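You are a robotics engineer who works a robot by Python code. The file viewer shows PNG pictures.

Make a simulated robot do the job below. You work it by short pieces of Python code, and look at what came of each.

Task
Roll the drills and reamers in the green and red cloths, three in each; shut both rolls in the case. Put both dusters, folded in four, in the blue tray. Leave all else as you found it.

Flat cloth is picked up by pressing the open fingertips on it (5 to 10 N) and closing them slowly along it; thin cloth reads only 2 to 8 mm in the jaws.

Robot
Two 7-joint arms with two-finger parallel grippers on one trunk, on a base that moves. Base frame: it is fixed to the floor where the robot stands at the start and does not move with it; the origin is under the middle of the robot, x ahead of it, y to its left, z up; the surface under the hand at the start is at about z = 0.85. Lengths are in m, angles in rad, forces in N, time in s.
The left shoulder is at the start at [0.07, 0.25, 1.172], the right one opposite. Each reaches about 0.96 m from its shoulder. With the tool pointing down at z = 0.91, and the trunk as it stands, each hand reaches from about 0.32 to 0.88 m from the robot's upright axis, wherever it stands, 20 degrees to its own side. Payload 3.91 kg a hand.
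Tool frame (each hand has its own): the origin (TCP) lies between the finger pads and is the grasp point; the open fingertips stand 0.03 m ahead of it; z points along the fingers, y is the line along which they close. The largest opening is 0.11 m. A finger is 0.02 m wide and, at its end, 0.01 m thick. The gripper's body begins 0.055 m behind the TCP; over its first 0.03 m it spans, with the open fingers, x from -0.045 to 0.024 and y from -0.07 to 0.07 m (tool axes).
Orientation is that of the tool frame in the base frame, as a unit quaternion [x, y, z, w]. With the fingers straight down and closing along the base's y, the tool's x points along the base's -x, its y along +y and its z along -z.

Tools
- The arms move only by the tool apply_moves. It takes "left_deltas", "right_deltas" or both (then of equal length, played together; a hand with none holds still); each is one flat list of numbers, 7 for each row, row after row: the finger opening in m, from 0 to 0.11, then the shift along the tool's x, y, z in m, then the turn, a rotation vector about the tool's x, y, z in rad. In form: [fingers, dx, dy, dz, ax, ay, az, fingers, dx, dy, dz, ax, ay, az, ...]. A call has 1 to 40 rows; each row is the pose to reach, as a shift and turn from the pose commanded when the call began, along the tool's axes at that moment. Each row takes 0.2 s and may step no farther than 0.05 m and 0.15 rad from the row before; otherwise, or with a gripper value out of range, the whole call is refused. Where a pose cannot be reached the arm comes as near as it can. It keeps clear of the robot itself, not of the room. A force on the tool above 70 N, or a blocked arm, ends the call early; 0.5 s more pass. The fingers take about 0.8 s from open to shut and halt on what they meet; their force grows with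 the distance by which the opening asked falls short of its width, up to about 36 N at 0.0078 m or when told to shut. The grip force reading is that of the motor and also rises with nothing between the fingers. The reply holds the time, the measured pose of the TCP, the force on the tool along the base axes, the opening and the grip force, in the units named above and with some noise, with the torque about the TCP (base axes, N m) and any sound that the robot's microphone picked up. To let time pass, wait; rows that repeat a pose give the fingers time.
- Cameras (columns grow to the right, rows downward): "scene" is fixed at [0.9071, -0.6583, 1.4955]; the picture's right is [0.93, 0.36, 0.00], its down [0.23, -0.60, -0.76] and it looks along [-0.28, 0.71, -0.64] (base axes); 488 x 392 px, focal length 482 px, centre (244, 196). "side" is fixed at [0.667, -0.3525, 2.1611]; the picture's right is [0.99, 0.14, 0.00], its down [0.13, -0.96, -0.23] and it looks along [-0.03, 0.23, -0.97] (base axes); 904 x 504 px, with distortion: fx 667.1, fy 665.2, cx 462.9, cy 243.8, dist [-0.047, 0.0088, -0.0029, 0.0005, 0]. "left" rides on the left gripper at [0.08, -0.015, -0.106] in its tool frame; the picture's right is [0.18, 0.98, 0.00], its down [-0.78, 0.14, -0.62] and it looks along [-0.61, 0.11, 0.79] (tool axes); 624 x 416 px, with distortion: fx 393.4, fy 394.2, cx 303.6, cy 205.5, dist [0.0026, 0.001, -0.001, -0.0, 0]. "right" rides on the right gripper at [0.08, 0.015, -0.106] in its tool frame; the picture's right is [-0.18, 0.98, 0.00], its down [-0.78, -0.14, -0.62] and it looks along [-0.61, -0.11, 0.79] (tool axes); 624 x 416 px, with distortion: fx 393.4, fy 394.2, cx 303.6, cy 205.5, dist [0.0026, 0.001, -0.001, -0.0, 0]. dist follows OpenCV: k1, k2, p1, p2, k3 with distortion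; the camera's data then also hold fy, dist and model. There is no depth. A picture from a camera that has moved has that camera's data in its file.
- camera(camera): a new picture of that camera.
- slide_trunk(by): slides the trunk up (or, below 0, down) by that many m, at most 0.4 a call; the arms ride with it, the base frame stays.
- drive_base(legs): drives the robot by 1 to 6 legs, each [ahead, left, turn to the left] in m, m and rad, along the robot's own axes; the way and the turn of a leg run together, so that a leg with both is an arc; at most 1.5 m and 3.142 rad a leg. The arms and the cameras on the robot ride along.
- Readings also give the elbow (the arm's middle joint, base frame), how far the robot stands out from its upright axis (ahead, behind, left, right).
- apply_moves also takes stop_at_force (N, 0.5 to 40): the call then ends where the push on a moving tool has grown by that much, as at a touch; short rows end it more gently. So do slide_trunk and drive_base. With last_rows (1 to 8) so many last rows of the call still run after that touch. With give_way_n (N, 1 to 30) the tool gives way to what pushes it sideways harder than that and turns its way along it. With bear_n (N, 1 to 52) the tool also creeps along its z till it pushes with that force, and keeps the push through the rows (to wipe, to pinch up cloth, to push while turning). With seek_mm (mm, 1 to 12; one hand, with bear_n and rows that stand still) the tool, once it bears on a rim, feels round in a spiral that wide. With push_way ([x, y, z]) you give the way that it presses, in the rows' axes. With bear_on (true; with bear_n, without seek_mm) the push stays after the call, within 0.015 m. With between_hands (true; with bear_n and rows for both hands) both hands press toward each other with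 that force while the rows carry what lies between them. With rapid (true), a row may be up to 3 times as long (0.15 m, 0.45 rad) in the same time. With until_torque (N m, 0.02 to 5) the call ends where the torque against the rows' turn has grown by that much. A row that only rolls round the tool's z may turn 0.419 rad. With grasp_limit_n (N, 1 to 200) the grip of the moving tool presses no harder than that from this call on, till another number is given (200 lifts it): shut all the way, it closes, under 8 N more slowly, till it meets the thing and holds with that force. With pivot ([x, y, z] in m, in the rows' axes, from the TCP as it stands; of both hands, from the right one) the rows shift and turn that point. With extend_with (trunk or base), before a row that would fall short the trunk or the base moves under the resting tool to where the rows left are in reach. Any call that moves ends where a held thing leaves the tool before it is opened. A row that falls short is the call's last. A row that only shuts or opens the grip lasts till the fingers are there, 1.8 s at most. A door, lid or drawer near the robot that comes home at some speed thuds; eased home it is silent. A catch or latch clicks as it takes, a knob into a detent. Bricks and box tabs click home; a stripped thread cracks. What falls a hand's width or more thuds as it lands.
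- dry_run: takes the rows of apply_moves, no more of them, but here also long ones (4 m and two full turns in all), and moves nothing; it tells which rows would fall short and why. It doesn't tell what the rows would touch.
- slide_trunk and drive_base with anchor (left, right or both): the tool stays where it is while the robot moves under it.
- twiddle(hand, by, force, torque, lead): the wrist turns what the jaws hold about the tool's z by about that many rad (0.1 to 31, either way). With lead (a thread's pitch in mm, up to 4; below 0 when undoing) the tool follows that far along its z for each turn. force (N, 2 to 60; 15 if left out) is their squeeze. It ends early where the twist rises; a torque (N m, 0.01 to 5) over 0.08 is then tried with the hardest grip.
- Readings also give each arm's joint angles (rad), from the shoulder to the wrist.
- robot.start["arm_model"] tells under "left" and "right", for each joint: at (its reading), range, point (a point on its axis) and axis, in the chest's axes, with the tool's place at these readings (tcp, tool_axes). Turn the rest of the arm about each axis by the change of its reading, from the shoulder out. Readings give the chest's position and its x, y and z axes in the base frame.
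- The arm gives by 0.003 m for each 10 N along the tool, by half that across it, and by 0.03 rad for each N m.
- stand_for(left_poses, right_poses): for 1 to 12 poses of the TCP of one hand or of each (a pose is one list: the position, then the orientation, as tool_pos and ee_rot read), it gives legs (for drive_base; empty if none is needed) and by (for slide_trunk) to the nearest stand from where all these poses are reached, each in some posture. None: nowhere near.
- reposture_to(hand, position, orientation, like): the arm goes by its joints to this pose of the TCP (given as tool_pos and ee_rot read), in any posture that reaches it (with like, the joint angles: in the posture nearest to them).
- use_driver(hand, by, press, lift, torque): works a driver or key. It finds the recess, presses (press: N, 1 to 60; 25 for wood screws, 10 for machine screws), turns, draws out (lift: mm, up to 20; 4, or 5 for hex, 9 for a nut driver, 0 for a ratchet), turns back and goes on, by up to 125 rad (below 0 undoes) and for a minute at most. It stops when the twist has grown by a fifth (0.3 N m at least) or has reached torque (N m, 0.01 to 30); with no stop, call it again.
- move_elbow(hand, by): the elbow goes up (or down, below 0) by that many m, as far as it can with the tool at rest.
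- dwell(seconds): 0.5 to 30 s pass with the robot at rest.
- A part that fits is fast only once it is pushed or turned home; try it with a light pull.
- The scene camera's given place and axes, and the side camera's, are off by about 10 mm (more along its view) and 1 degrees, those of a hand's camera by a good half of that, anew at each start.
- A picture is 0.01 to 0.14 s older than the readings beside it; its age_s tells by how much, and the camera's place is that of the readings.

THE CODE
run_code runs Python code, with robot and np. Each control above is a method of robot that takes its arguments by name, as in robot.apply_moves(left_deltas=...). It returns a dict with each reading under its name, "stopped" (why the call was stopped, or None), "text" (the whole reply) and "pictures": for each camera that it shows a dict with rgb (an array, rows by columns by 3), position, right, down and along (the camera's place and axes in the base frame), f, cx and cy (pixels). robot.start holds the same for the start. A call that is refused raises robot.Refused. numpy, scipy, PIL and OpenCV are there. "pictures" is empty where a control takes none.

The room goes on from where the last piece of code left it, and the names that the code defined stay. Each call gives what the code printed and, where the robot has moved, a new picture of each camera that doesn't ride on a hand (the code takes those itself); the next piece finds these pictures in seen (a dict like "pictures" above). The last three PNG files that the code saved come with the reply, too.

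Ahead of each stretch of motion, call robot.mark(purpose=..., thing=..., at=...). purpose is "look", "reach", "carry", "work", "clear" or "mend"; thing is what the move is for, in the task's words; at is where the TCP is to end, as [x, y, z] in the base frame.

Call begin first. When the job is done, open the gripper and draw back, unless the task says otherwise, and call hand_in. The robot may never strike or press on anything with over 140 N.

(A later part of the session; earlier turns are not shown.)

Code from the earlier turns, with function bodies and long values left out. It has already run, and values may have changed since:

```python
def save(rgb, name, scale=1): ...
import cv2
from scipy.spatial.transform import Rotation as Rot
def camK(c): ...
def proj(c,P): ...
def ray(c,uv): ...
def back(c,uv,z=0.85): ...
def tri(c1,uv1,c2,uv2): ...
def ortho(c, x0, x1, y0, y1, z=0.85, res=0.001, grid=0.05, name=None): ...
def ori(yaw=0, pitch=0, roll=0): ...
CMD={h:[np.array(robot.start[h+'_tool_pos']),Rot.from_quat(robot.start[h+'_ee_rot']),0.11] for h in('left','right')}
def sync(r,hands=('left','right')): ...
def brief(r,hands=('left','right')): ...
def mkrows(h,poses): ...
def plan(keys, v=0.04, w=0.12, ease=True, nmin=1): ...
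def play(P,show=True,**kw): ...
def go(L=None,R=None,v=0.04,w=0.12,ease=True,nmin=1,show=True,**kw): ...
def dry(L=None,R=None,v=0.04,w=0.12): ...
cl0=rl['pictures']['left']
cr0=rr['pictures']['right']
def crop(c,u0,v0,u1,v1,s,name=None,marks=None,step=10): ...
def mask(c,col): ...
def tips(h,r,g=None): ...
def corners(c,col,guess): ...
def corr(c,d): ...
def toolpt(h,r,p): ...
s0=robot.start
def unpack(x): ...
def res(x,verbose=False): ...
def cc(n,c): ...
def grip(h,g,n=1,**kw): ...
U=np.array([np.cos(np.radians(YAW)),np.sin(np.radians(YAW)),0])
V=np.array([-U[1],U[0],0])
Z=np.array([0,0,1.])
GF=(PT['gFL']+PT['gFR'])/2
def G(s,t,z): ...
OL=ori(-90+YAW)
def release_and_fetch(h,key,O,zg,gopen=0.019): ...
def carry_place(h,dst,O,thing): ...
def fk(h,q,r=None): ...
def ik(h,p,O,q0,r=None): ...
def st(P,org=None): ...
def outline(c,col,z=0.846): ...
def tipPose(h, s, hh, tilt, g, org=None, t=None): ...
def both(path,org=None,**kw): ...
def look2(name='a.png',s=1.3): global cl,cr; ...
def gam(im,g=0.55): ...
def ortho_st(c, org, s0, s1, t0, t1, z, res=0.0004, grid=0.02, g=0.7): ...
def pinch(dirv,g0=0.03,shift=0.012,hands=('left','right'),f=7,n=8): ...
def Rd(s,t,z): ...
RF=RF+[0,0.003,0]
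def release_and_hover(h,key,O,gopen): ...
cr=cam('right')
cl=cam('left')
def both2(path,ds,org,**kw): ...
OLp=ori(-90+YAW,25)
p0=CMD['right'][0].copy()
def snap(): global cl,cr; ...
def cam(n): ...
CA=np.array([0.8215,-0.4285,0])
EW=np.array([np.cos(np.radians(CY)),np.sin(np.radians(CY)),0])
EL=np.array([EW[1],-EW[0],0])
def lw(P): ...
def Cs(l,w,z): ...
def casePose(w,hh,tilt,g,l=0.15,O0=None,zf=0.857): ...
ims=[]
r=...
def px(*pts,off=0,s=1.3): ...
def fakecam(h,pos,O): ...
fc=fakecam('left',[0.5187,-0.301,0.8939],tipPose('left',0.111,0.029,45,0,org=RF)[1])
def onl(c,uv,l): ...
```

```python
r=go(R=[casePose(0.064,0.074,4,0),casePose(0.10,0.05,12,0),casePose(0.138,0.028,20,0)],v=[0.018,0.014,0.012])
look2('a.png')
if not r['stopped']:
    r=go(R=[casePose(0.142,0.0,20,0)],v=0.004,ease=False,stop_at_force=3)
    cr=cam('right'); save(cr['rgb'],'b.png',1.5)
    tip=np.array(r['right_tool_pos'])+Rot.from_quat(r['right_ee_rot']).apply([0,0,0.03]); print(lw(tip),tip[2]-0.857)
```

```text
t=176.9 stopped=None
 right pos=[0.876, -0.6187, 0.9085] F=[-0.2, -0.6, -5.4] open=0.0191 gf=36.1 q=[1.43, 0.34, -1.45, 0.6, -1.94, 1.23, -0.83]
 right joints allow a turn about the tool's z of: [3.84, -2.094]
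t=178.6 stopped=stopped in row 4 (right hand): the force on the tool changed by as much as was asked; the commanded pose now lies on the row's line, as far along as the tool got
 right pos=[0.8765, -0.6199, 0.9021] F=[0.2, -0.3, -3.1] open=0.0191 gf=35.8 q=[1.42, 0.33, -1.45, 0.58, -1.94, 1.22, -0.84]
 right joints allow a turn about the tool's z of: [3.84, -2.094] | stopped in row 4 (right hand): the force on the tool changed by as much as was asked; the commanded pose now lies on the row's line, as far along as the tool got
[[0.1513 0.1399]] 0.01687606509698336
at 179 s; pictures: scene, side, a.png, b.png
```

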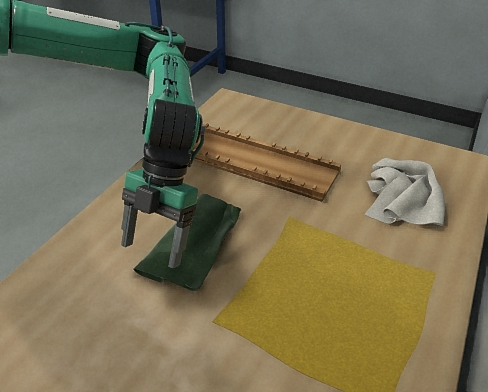

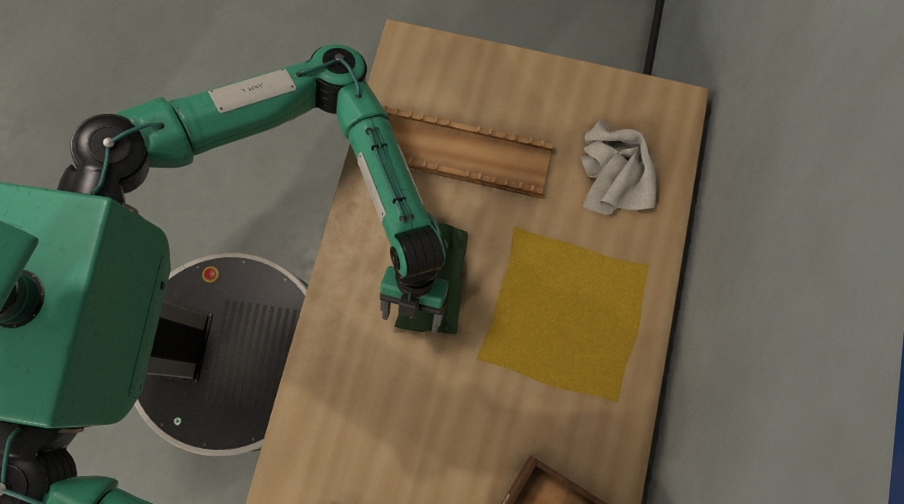

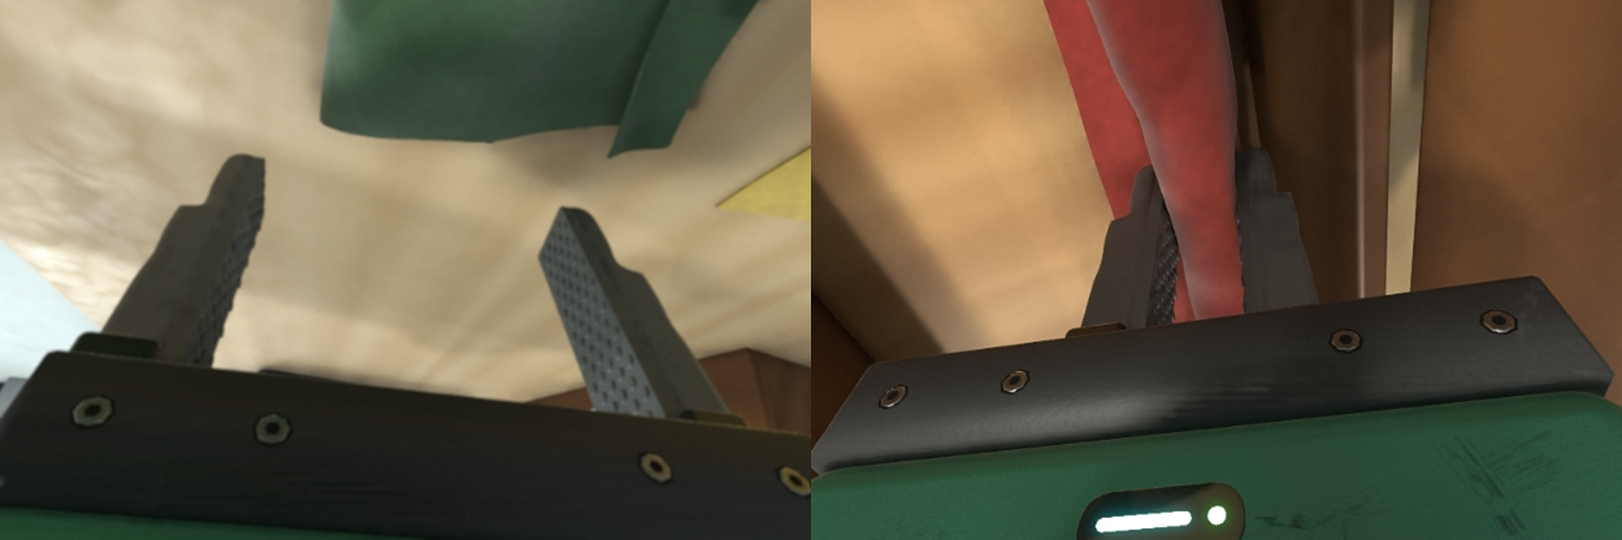

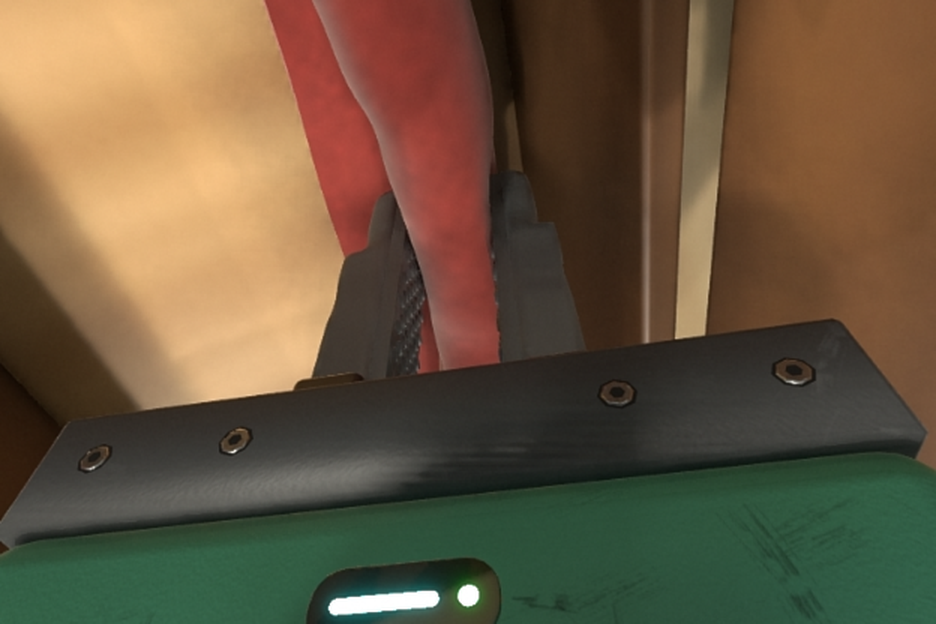

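```python
robot.mark(purpose='clear',thing='red roll',at=casePose(0.09,0.12,10,0)[0].tolist())
seq=[(0.138,0.0165,0.024),(0.134,0.0165,0.030),(0.129,0.017,0.037),(0.124,0.018,0.044),(0.119,0.020,0.051),(0.115,0.022,0.058),(0.112,0.024,0.064),(0.112,0.024,0.064)]
r=play({'right':[casePose(w,h,20,g,l=0.151) for w,h,g in seq]})
c1_=cam('right')
r=go(R=[casePose(0.105,0.05,18,0.066),casePose(0.09,0.11,10,0.07,l=0.10),casePose(0.075,0.14,5,0.07,l=0.05)],v=[0.012,0.03,0.035])
cr=cam('right'); save(np.hstack([c1_['rgb'],cr['rgb']]),'a.png',1.4)
```

```text
t=182.3 stopped=None
 right pos=[0.8517, -0.6069, 0.9085] F=[-0.1, 0.1, -0.1] open=0.0645 gf=0.0 q=[1.42, 0.43, -1.47, 0.82, -1.96, 1.26, -0.7]
 right joints allow a turn about the tool's z of: [3.84, -2.269]
t=184.7 stopped=None
 right pos=[0.865, -0.5239, 1.0158] F=[0.0, -0.4, 0.0] open=0.0704 gf=0.1 q=[1.62, -0.04, -1.45, 0.02, -1.74, 1.51, -1.08]
 right hand out of reach, approached as far as the arm can: row 8 (row 8: joint 4 at its end (1 is at the shoulder); short by 0.024 m and 0.035 rad) | right joints allow a turn about the tool's z of: [4.014, -1.92]
at 185 s; pictures: scene, side, a.png
```

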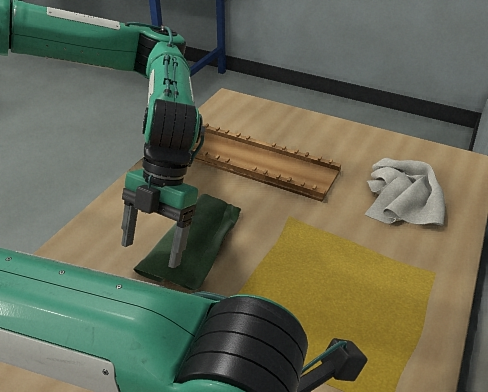

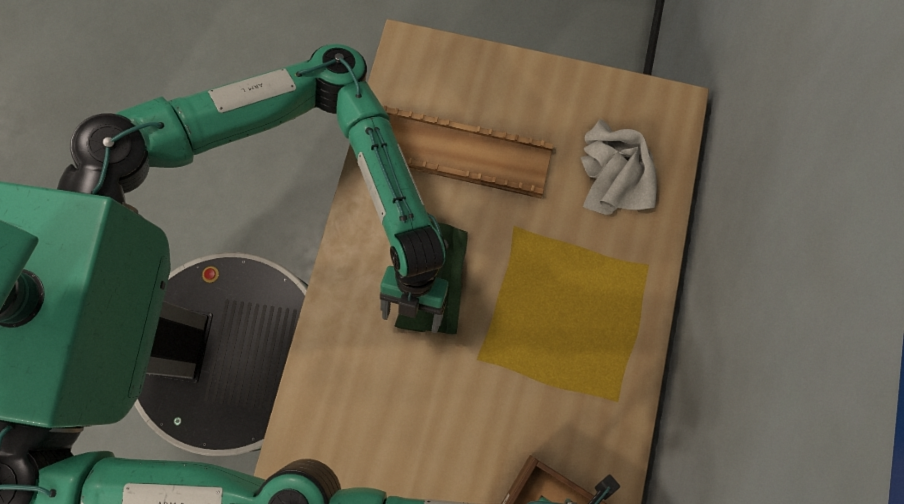

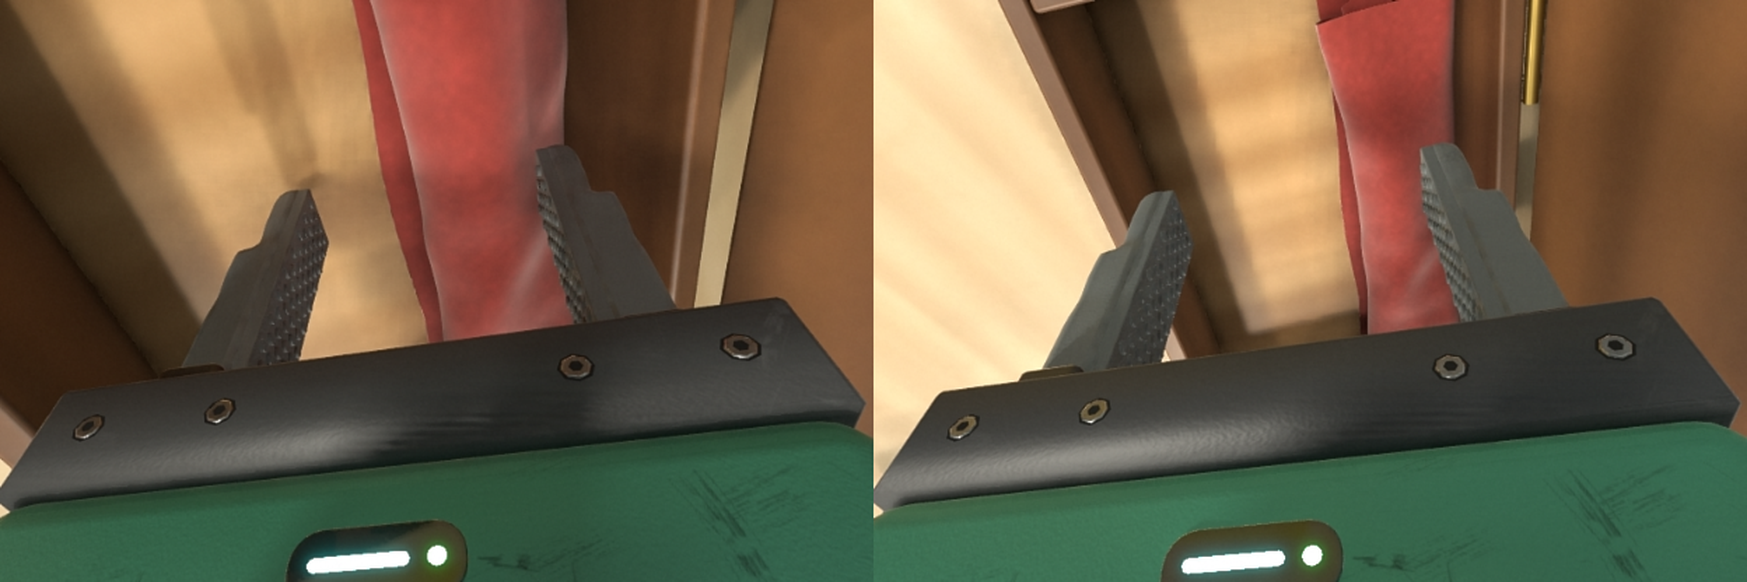

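```python
def ortho_lw(c,z,l0=-0.03,l1=0.33,w0=-0.03,w1=0.22,res=0.0005,g=0.8):
    ws=np.arange(w0,w1,res); ls=np.arange(l0,l1,res); W,L=np.meshgrid(ws,ls)
    P=CA[None]+L.ravel()[:,None]*EL+W.ravel()[:,None]*EW+Z*z
    uv=proj(c,P); im=cv2.remap(np.asarray(c['rgb']).astype(np.uint8),uv[:,0].reshape(W.shape).astype(np.float32),uv[:,1].reshape(W.shape).astype(np.float32),cv2.INTER_CUBIC)
    im=np.ascontiguousarray(gam(im,g)); ov=im.copy(); lab=[]
    for w in np.arange(np.ceil(w0/.02)*.02,w1,.02):
        u=int(round((w-w0)/res)); cv2.line(ov,(u,0),(u,im.shape[0]),(255,255,255),1); lab.append(('%.2f'%w,(u+1,11)))
    for l in np.arange(np.ceil(l0/.02)*.02,l1,.02):
        v=int(round((l-l0)/res)); cv2.line(ov,(0,v),(im.shape[1],v),(255,255,255),1); lab.append(('%.2f'%l,(1,v-2)))
    im=cv2.addWeighted(ov,0.2,im,0.8,0)
    for a,b in lab: cv2.putText(im,a,b,0,0.36,(0,255,255),1)
    return im
sd=cc('side',seen['side']); sc=cc('scene',seen['scene']); cl=cam('left')
save(np.hstack([ortho_lw(cr,0.866),ortho_lw(sd,0.866)]),'a.png')
sd_old=cc('side',r0_side) if 'r0_side' in globals() else sd
save(np.hstack([ortho_st(sd,GF,-0.02,0.16,-0.14,0.14,0.852),ortho_st(sc,GF,-0.02,0.16,-0.14,0.14,0.852),ortho_st(cl,GF,-0.02,0.16,-0.14,0.14,0.852)]),'b.png')
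save(gam(crop(sc,120,180,250,300,8),0.65),'c.png')
```

```text
at 185 s; pictures: a.png, b.png, c.png
```

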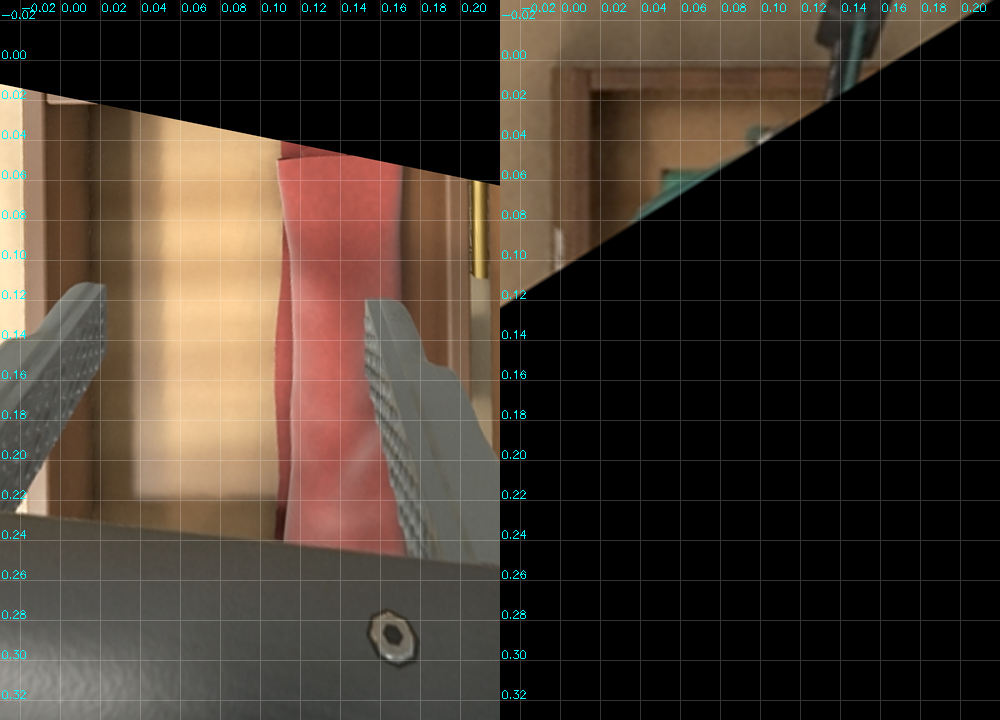

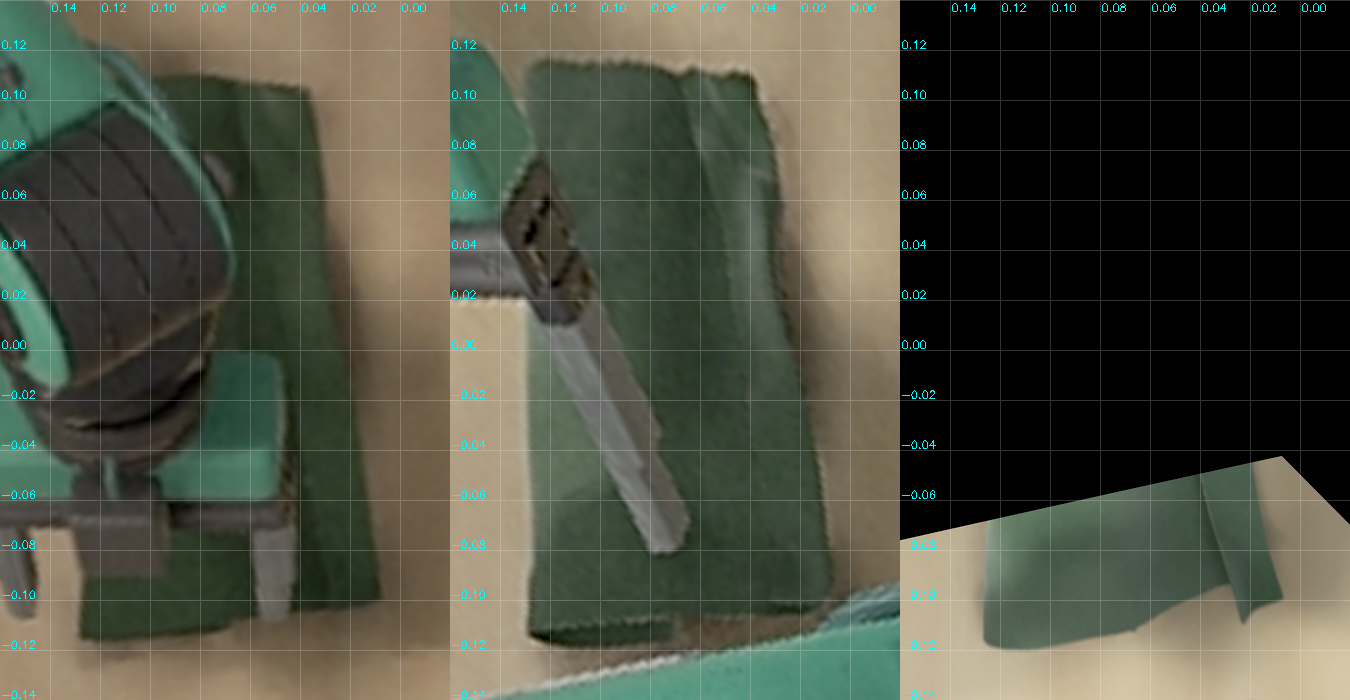

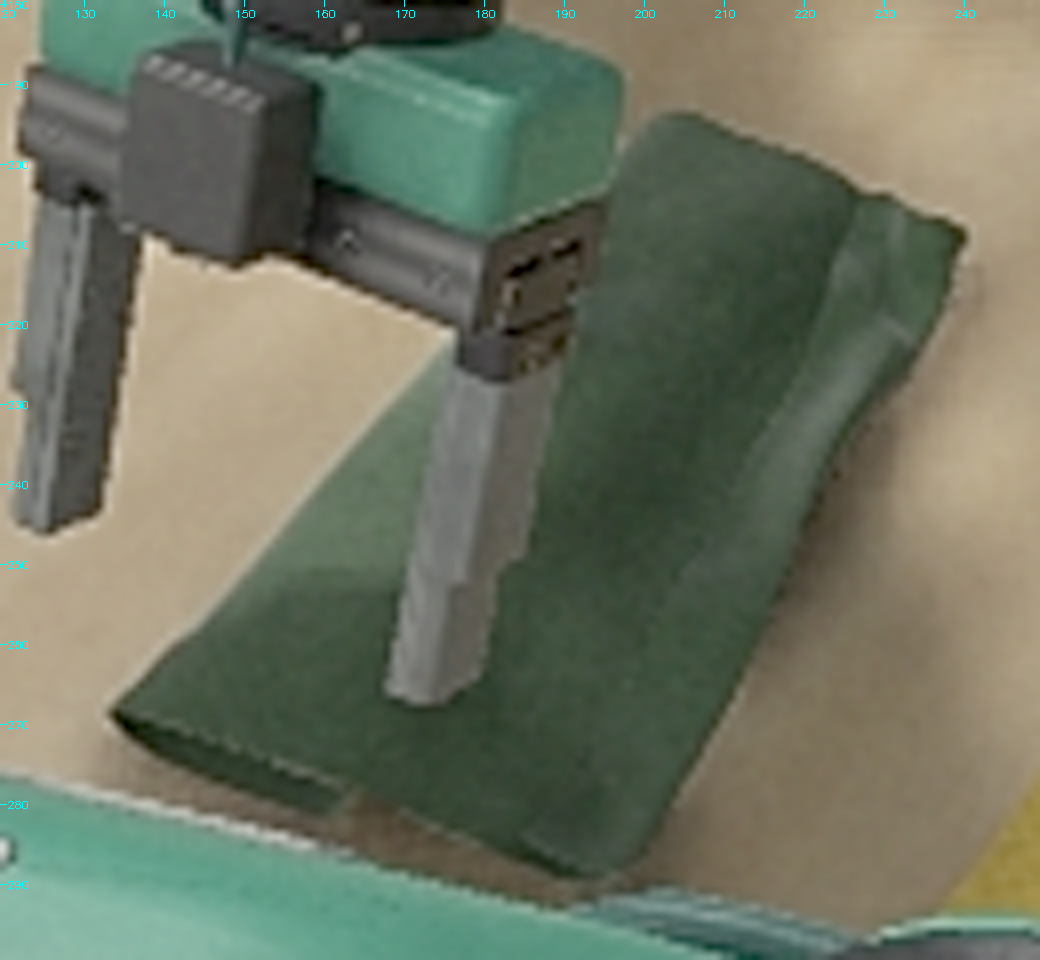

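```python
GF2=GF+[0,0.003,0]
def G2(s,t,z): return GF2-s*U+t*V+z*Z
robot.mark(purpose='reach',thing='green roll',at=G2(0.099,0.003,0.88).tolist())
KL=[(G2(0.10,0.02,0.945),OLp,0.085),(G2(0.10,0.15,0.95),OLp,0.085),(G2(0.10,0.205,0.945),OLp,0.085),(G2(0.10,0.21,0.94),OLp,0.085)]
KR=[([0.76,-0.42,1.01],ori(-108),0.075),([0.62,-0.20,0.96],OL,0.078),(G2(0.099,0.003,0.925),OL,0.078),(G2(0.099,0.003,0.91),OL,0.078)]
d=dry(L=KL,R=KR)
r=go(L=KL,R=KR,v=[0.04,0.045,0.035,0.015])
look2('a.png')
save(ortho_st(cr,GF2,0.0,0.18,-0.14,0.06,0.858,res=0.0003),'b.png')
```

```text
16 rows: every row is in reach
t=189.2 stopped=None
 left pos=[0.5911, 0.0986, 0.9348] F=[0.2, -0.3, -0.5] open=0.0851 gf=0.0 q=[1.09, 1.11, -1.08, 1.56, 1.79, -1.5, -1.3]
 right pos=[0.5664, -0.1089, 0.9087] F=[0.0, -0.2, -0.2] open=0.0763 gf=0.0 q=[1.36, -0.17, -1.48, 1.17, -1.81, 1.6, -0.13]
 left joints allow a turn about the tool's z of: [1.571, -4.363] | right joints allow a turn about the tool's z of: [3.316, -2.793]
at 189 s; pictures: scene, side, a.png, b.png
```

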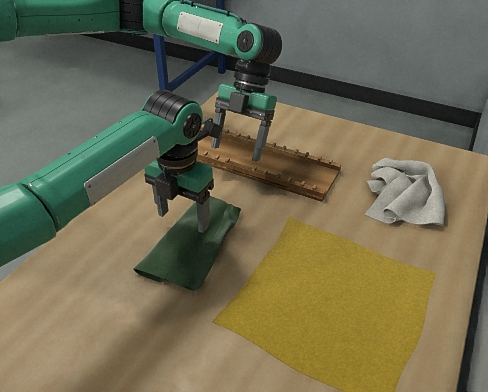

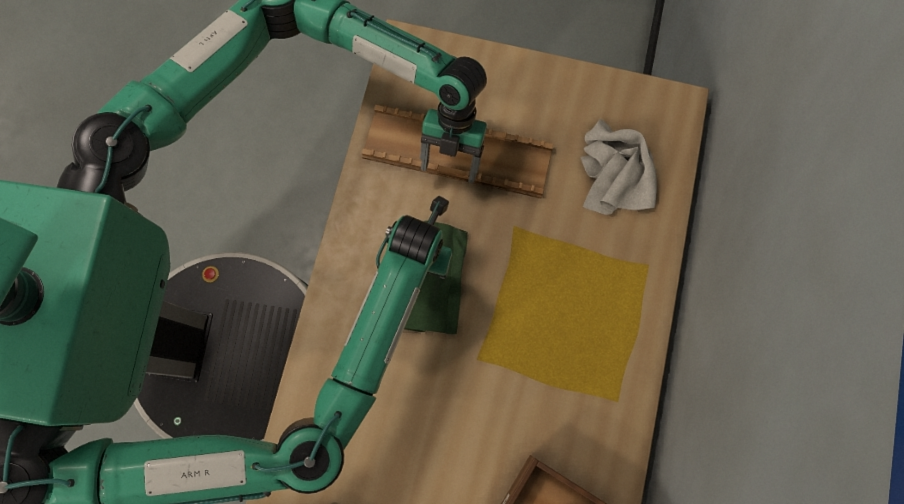

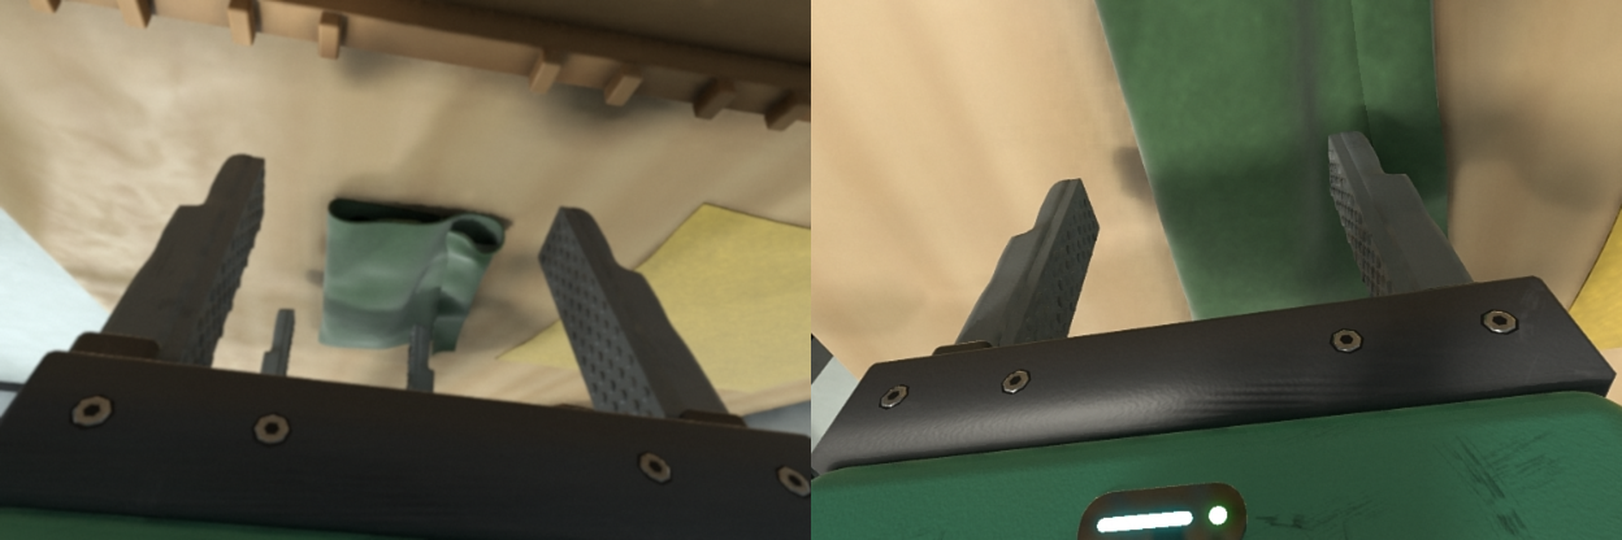

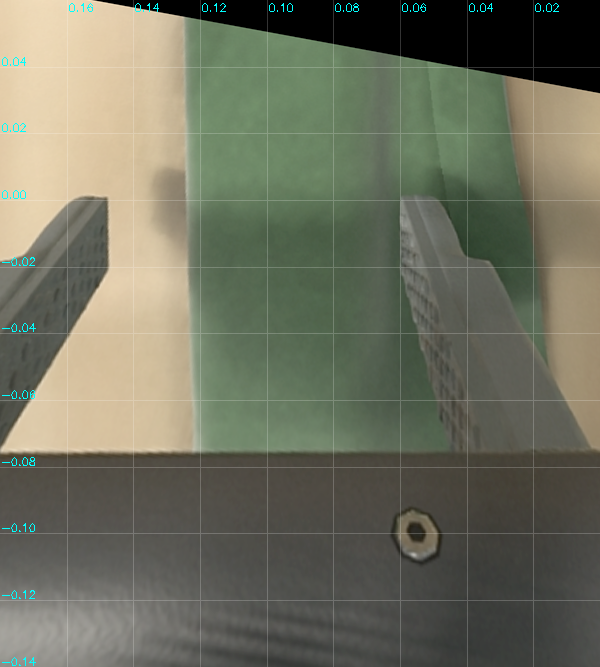

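```python
sync(r,['right'])
pa=G2(0.097,0.003,0.8838); pb=G2(0.097,0.003,0.8778)
r=go(R=[(G2(0.097,0.003,0.897),OL,0.075),(pa,OL,0.075)],v=[0.012,0.008])
r=play({'right':[(pa,OL,g) for g in (0.066,0.058,0.052,0.047,0.043,0.041)]+[(pa+(pb-pa)*f,OL,g) for f,g in((0.33,0.038),(0.66,0.034),(1,0.029),(1,0.0),(1,0.0),(1,0.0))]})
ims=[]; snap()
p0=pb.copy(); CMD['right'][0]=pb.copy()
robot.mark(purpose='carry',thing='green roll',at=casePose(0.075,0.015,15,0)[0].tolist())
if r['right_opening']<0.036:
  for dz in (0.007,0.014):
    z0=CMD['right'][0].copy(); z1=p0+[0,0,dz]
    r=play({'right':[(z0+(z1-z0)*i/4,OL,0.0) for i in (1,2,3,4)]},show=False)
    print(dz,r['right_tool_pos'],r['right_wrist_force'],r['right_opening'],r['right_grasp_force'],r['stopped']); snap()
    if r['stopped'] or r['right_opening']<0.012: break
save(np.hstack(ims),'a.png',2)
```

```text
t=190.4 stopped=None
 right pos=[0.571, -0.108, 0.8835] F=[-0.1, -0.4, -0.3] open=0.0763 gf=0.0 q=[1.33, -0.18, -1.51, 1.13, -1.83, 1.56, -0.16]
 right joints allow a turn about the tool's z of: [3.316, -2.793]
t=198.5 stopped=None
 right pos=[0.5712, -0.1078, 0.8816] F=[0.6, -2.6, 9.5] open=0.0310 gf=35.6 q=[1.33, -0.18, -1.52, 1.12, -1.84, 1.56, -0.16]
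 right joints allow a turn about the tool's z of: [3.316, -2.793]
0.007 [0.5708, -0.1073, 0.8843] [0.0, 0.4, -0.3] 0.0301 32.2 None
0.014 [0.5715, -0.1072, 0.8938] [-0.5, 0.7, 3.9] 0.0189 35.5 None
at 203 s; pictures: scene, side, a.png
```

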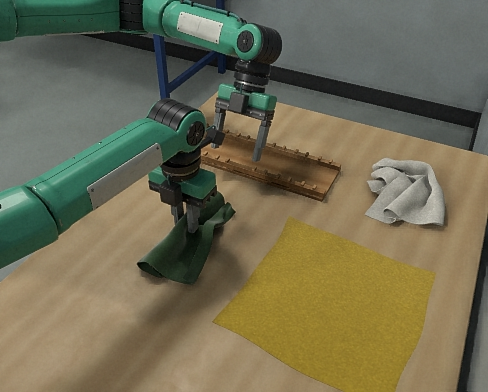

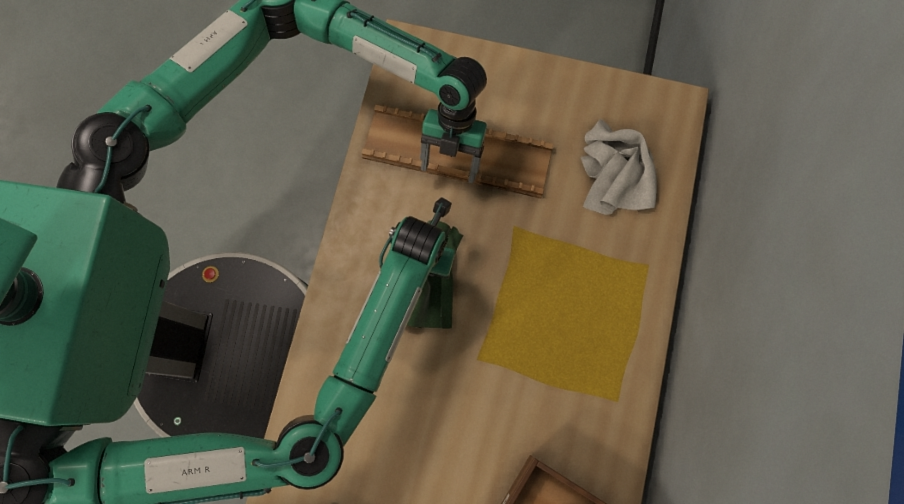

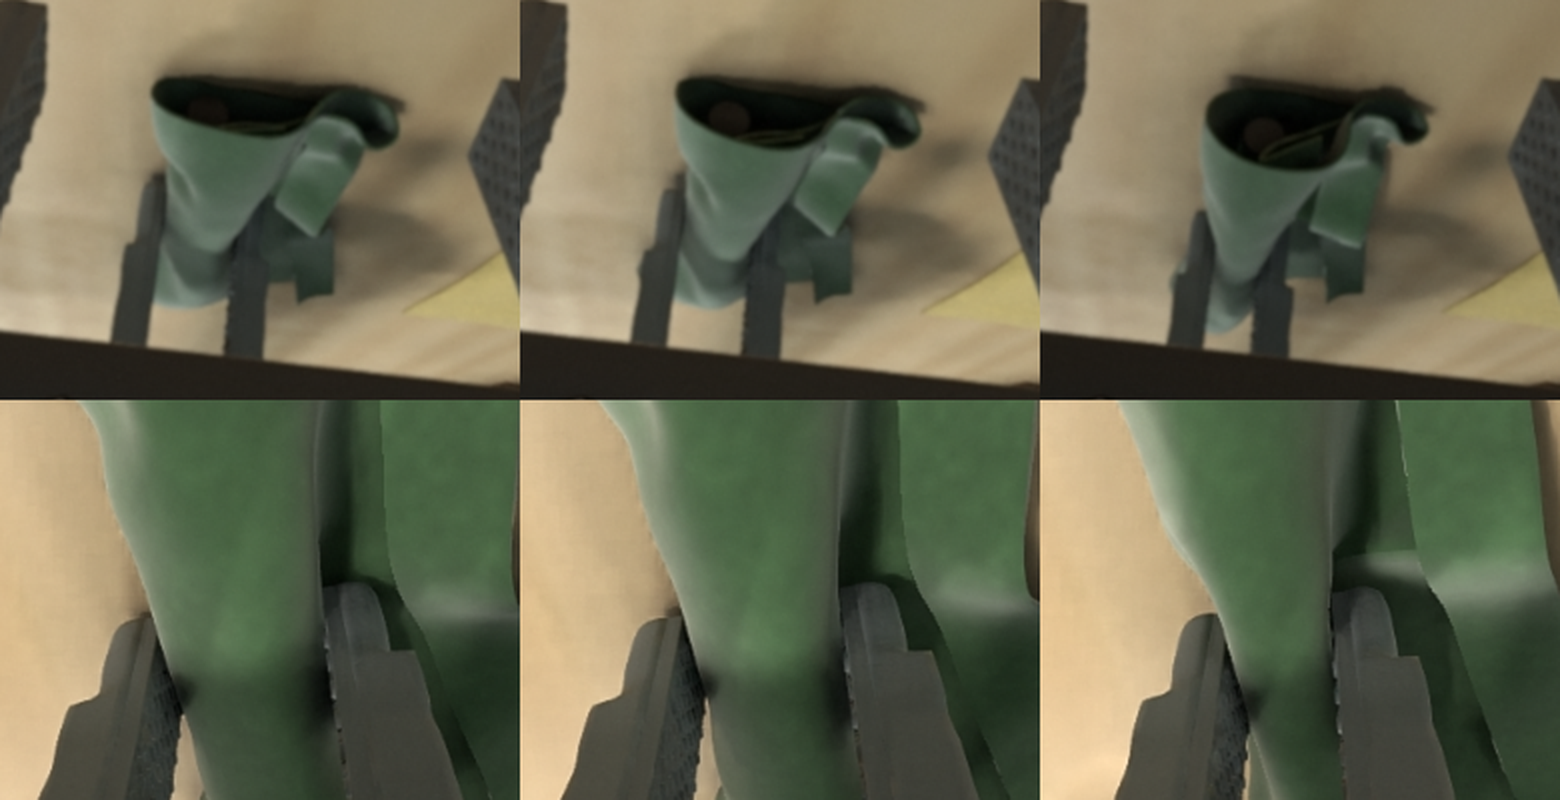

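```python
ims=[]
r=go(R=[(p0+[0,0,0.036],OL,0.0)],v=0.004,ease=False); snap()
if not r['stopped'] and r['right_opening']>0.016 and r['right_wrist_force'][2]<-4:
    r=go(R=[(p0+[0.003,-0.005,0.085],OL,0.0)],v=0.014); snap()
save(np.hstack(ims),'a.png',2); save(np.hstack([cl['rgb'],cr['rgb']]),'b.png',1.3)
```

```text
t=204.5 stopped=None
 right pos=[0.5713, -0.1073, 0.9138] F=[0.4, -0.2, -5.0] open=0.0187 gf=36.0 q=[1.38, -0.18, -1.48, 1.15, -1.8, 1.6, -0.14]
 right joints allow a turn about the tool's z of: [3.316, -2.793]
t=206.9 stopped=None
 right pos=[0.5738, -0.1125, 0.9632] F=[0.1, -0.5, -5.0] open=0.0187 gf=36.0 q=[1.44, -0.17, -1.44, 1.17, -1.76, 1.66, -0.13]
 right joints allow a turn about the tool's z of: [3.316, -2.793]
at 208 s; pictures: scene, side, a.png, b.png
```

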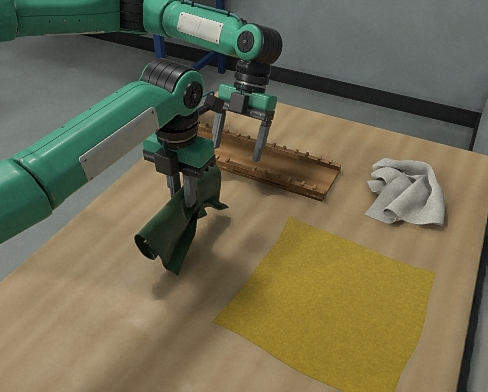

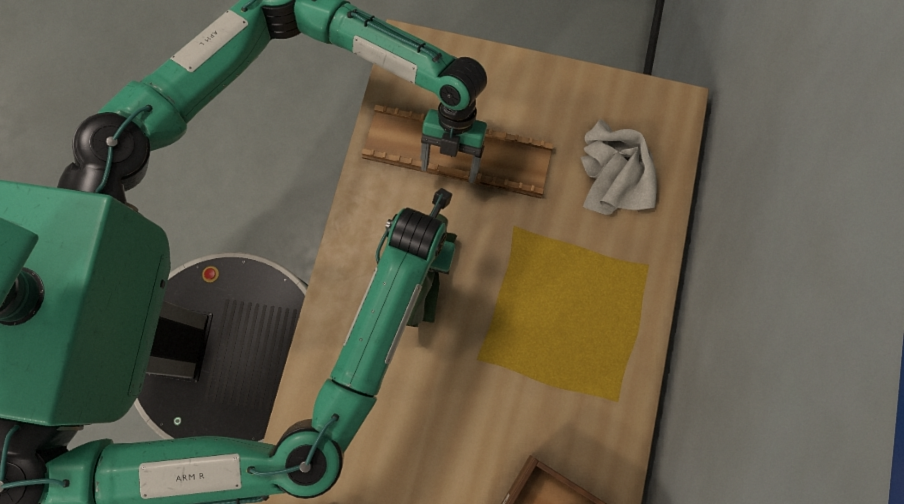

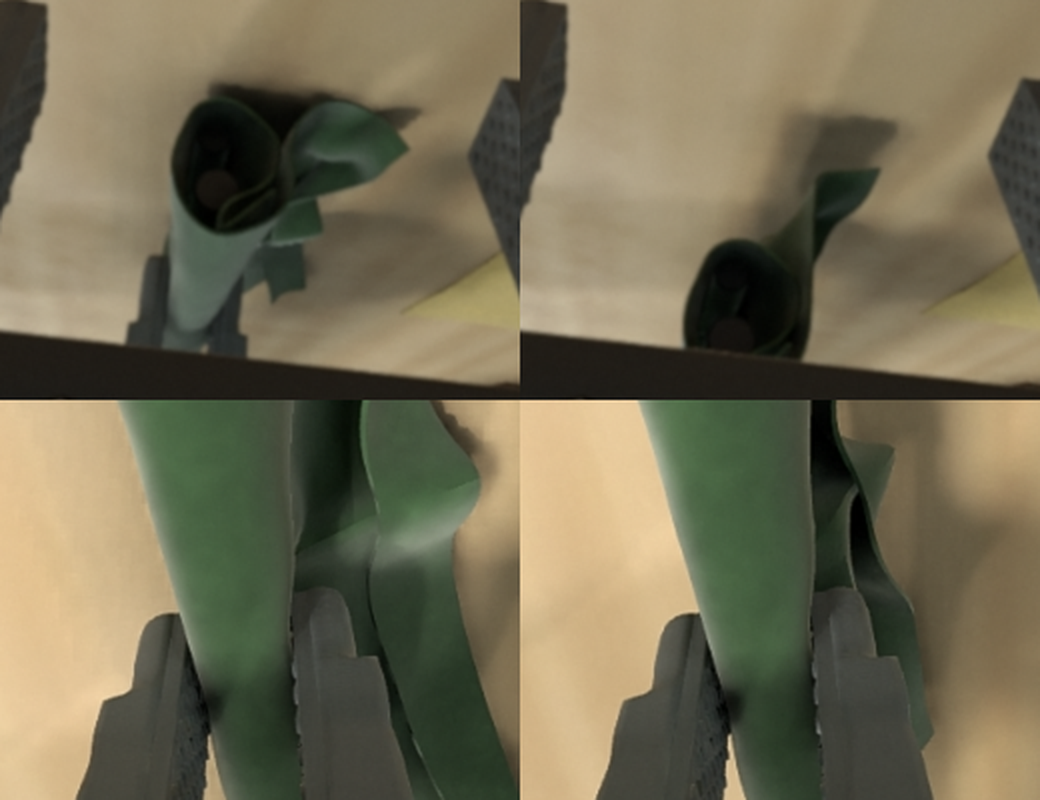

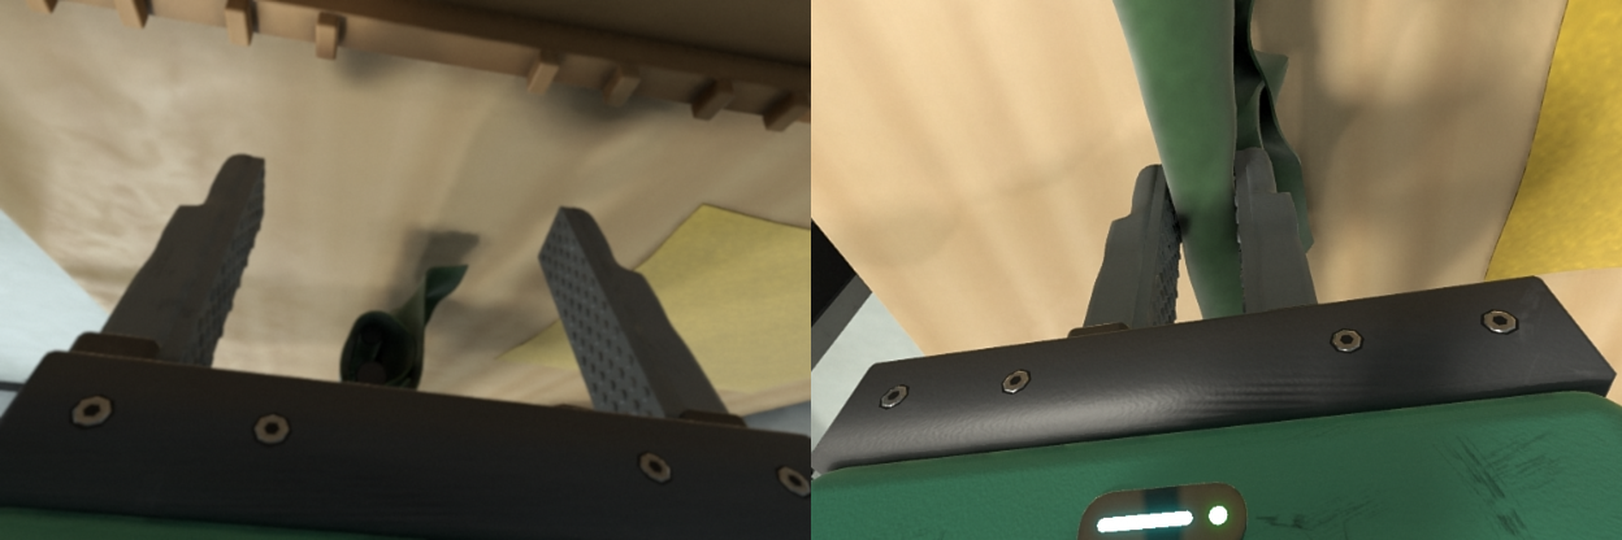

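```python
sc=cc('scene',seen['scene'])
save(np.hstack([gam(crop(sc,120,155,240,285,7),0.55),gam(crop(cr,270,0,420,182,5),0.65)]),'c.png')
save(gam(crop(cl,240,170,380,300,7),0.5),'a.png')
```

```text
at 208 s; pictures: c.png, a.png
```

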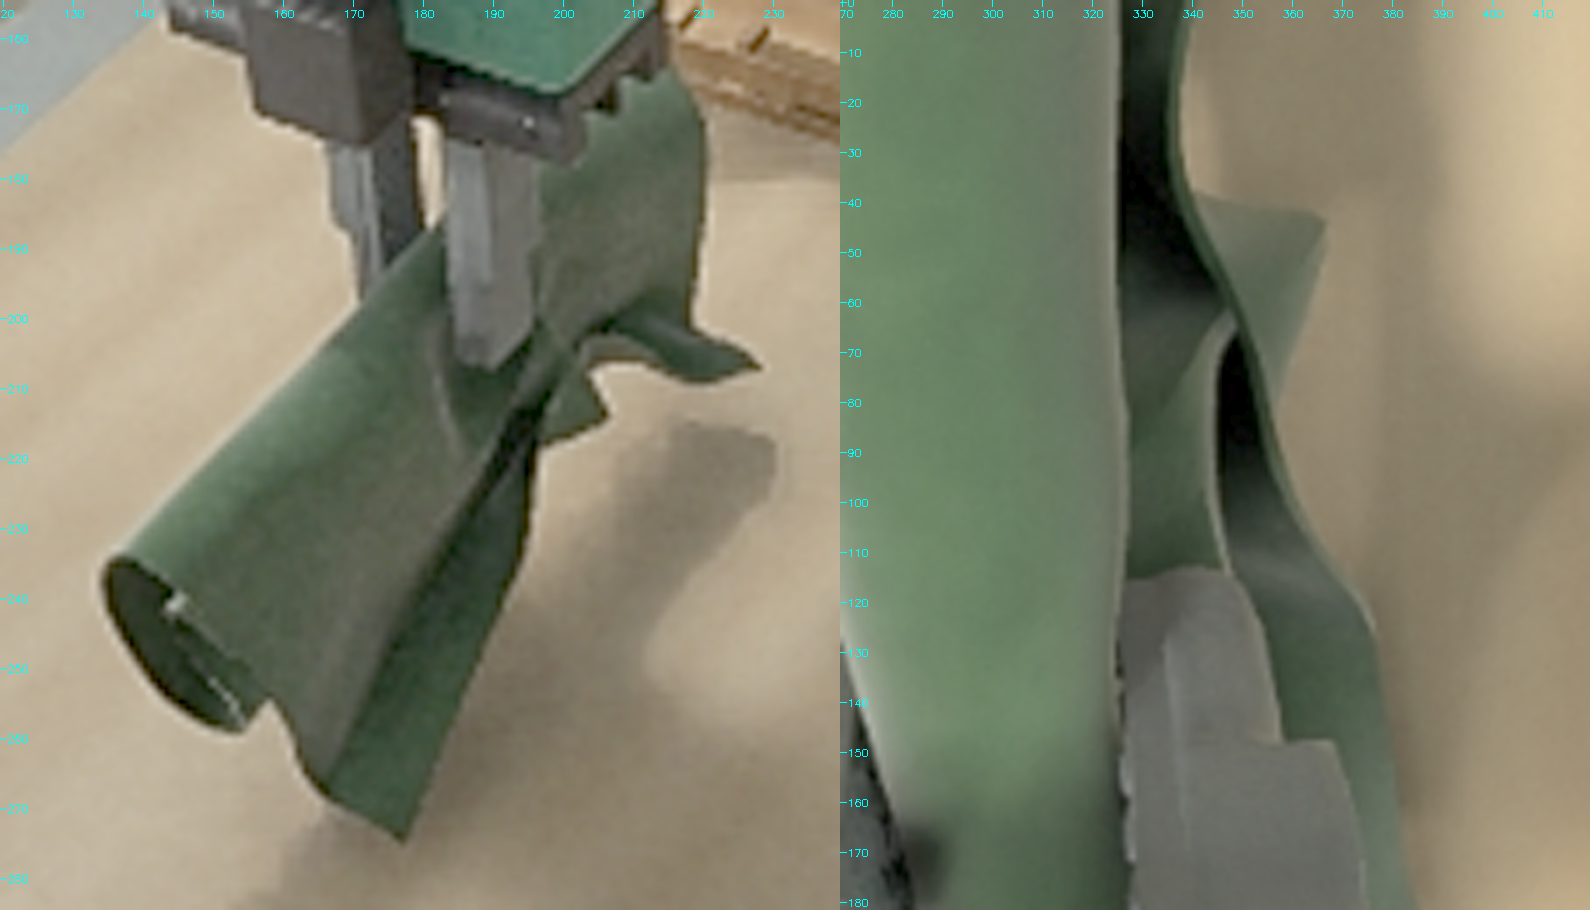

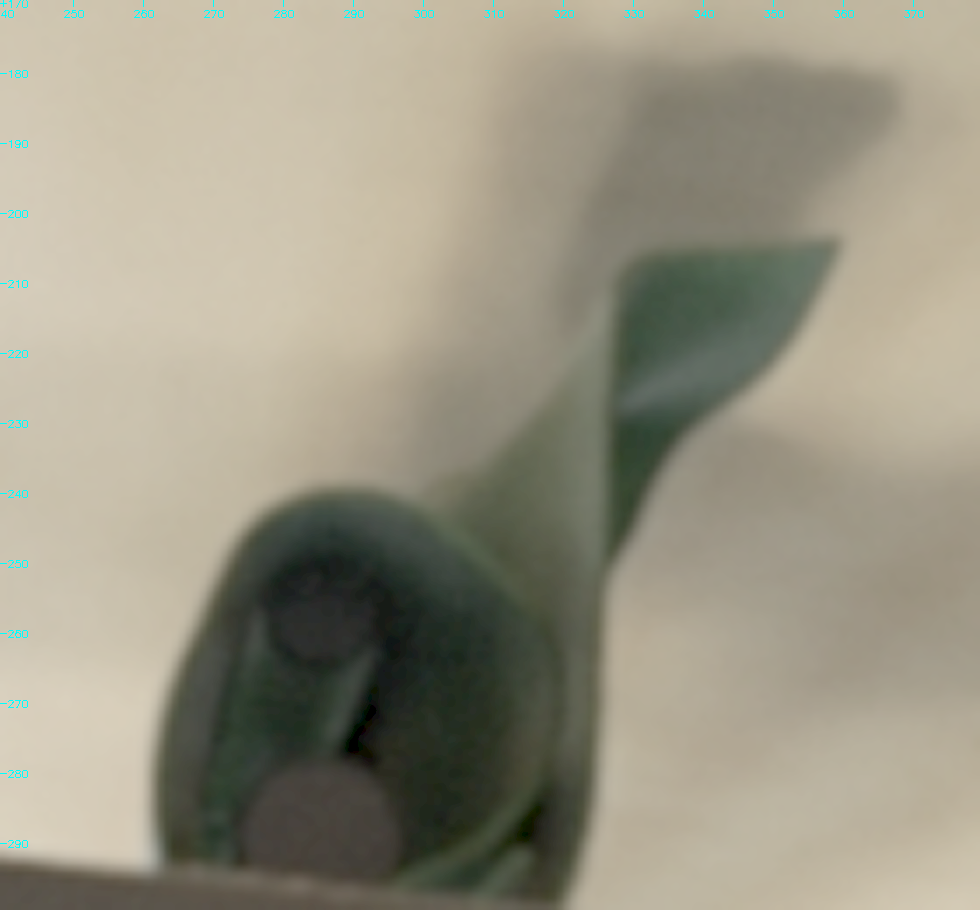

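```python
ZT={'left':0.8462,'right':0.8495}
robot.mark(purpose='mend',thing='green roll',at=tipPose('right',0.155,0.022,0,0,org=GF2,t=0.0)[0].tolist())
r=go(R=[tipPose('right',0.10,0.066,0,0,org=GF2,t=0.0),tipPose('right',0.15,0.036,0,0,org=GF2,t=0.0)],v=0.013)
r=go(R=[tipPose('right',0.162,0.008,0,0,org=GF2,t=0.0)],v=0.004,ease=False,stop_at_force=3)
print(st(CMD['right'][0],GF2),CMD['right'][0][2]-0.8795)
look2('a.png')
```

```text
t=210.4 stopped=None
 right pos=[0.5179, -0.1053, 0.9151] F=[0.0, -0.3, -5.0] open=0.0187 gf=35.9 q=[1.36, -0.15, -1.49, 1.33, -1.82, 1.63, 0.01]
 right joints allow a turn about the tool's z of: [3.142, -2.967]
t=212.8 stopped=stopped in row 7 (right hand): the force on the tool changed by as much as was asked; the commanded pose now lies on the row's line, as far along as the tool got
 right pos=[0.5096, -0.1043, 0.8976] F=[0.1, 0.0, -2.9] open=0.0187 gf=36.3 q=[1.33, -0.15, -1.51, 1.34, -1.83, 1.61, 0.02]
 right joints allow a turn about the tool's z of: [3.142, -2.967] | stopped in row 7 (right hand): the force on the tool changed by as much as was asked; the commanded pose now lies on the row's line, as far along as the tool got
[[ 0.15879054 -0.00062602]] 0.018100000000000005
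at 213 s; pictures: scene, side, a.png
```

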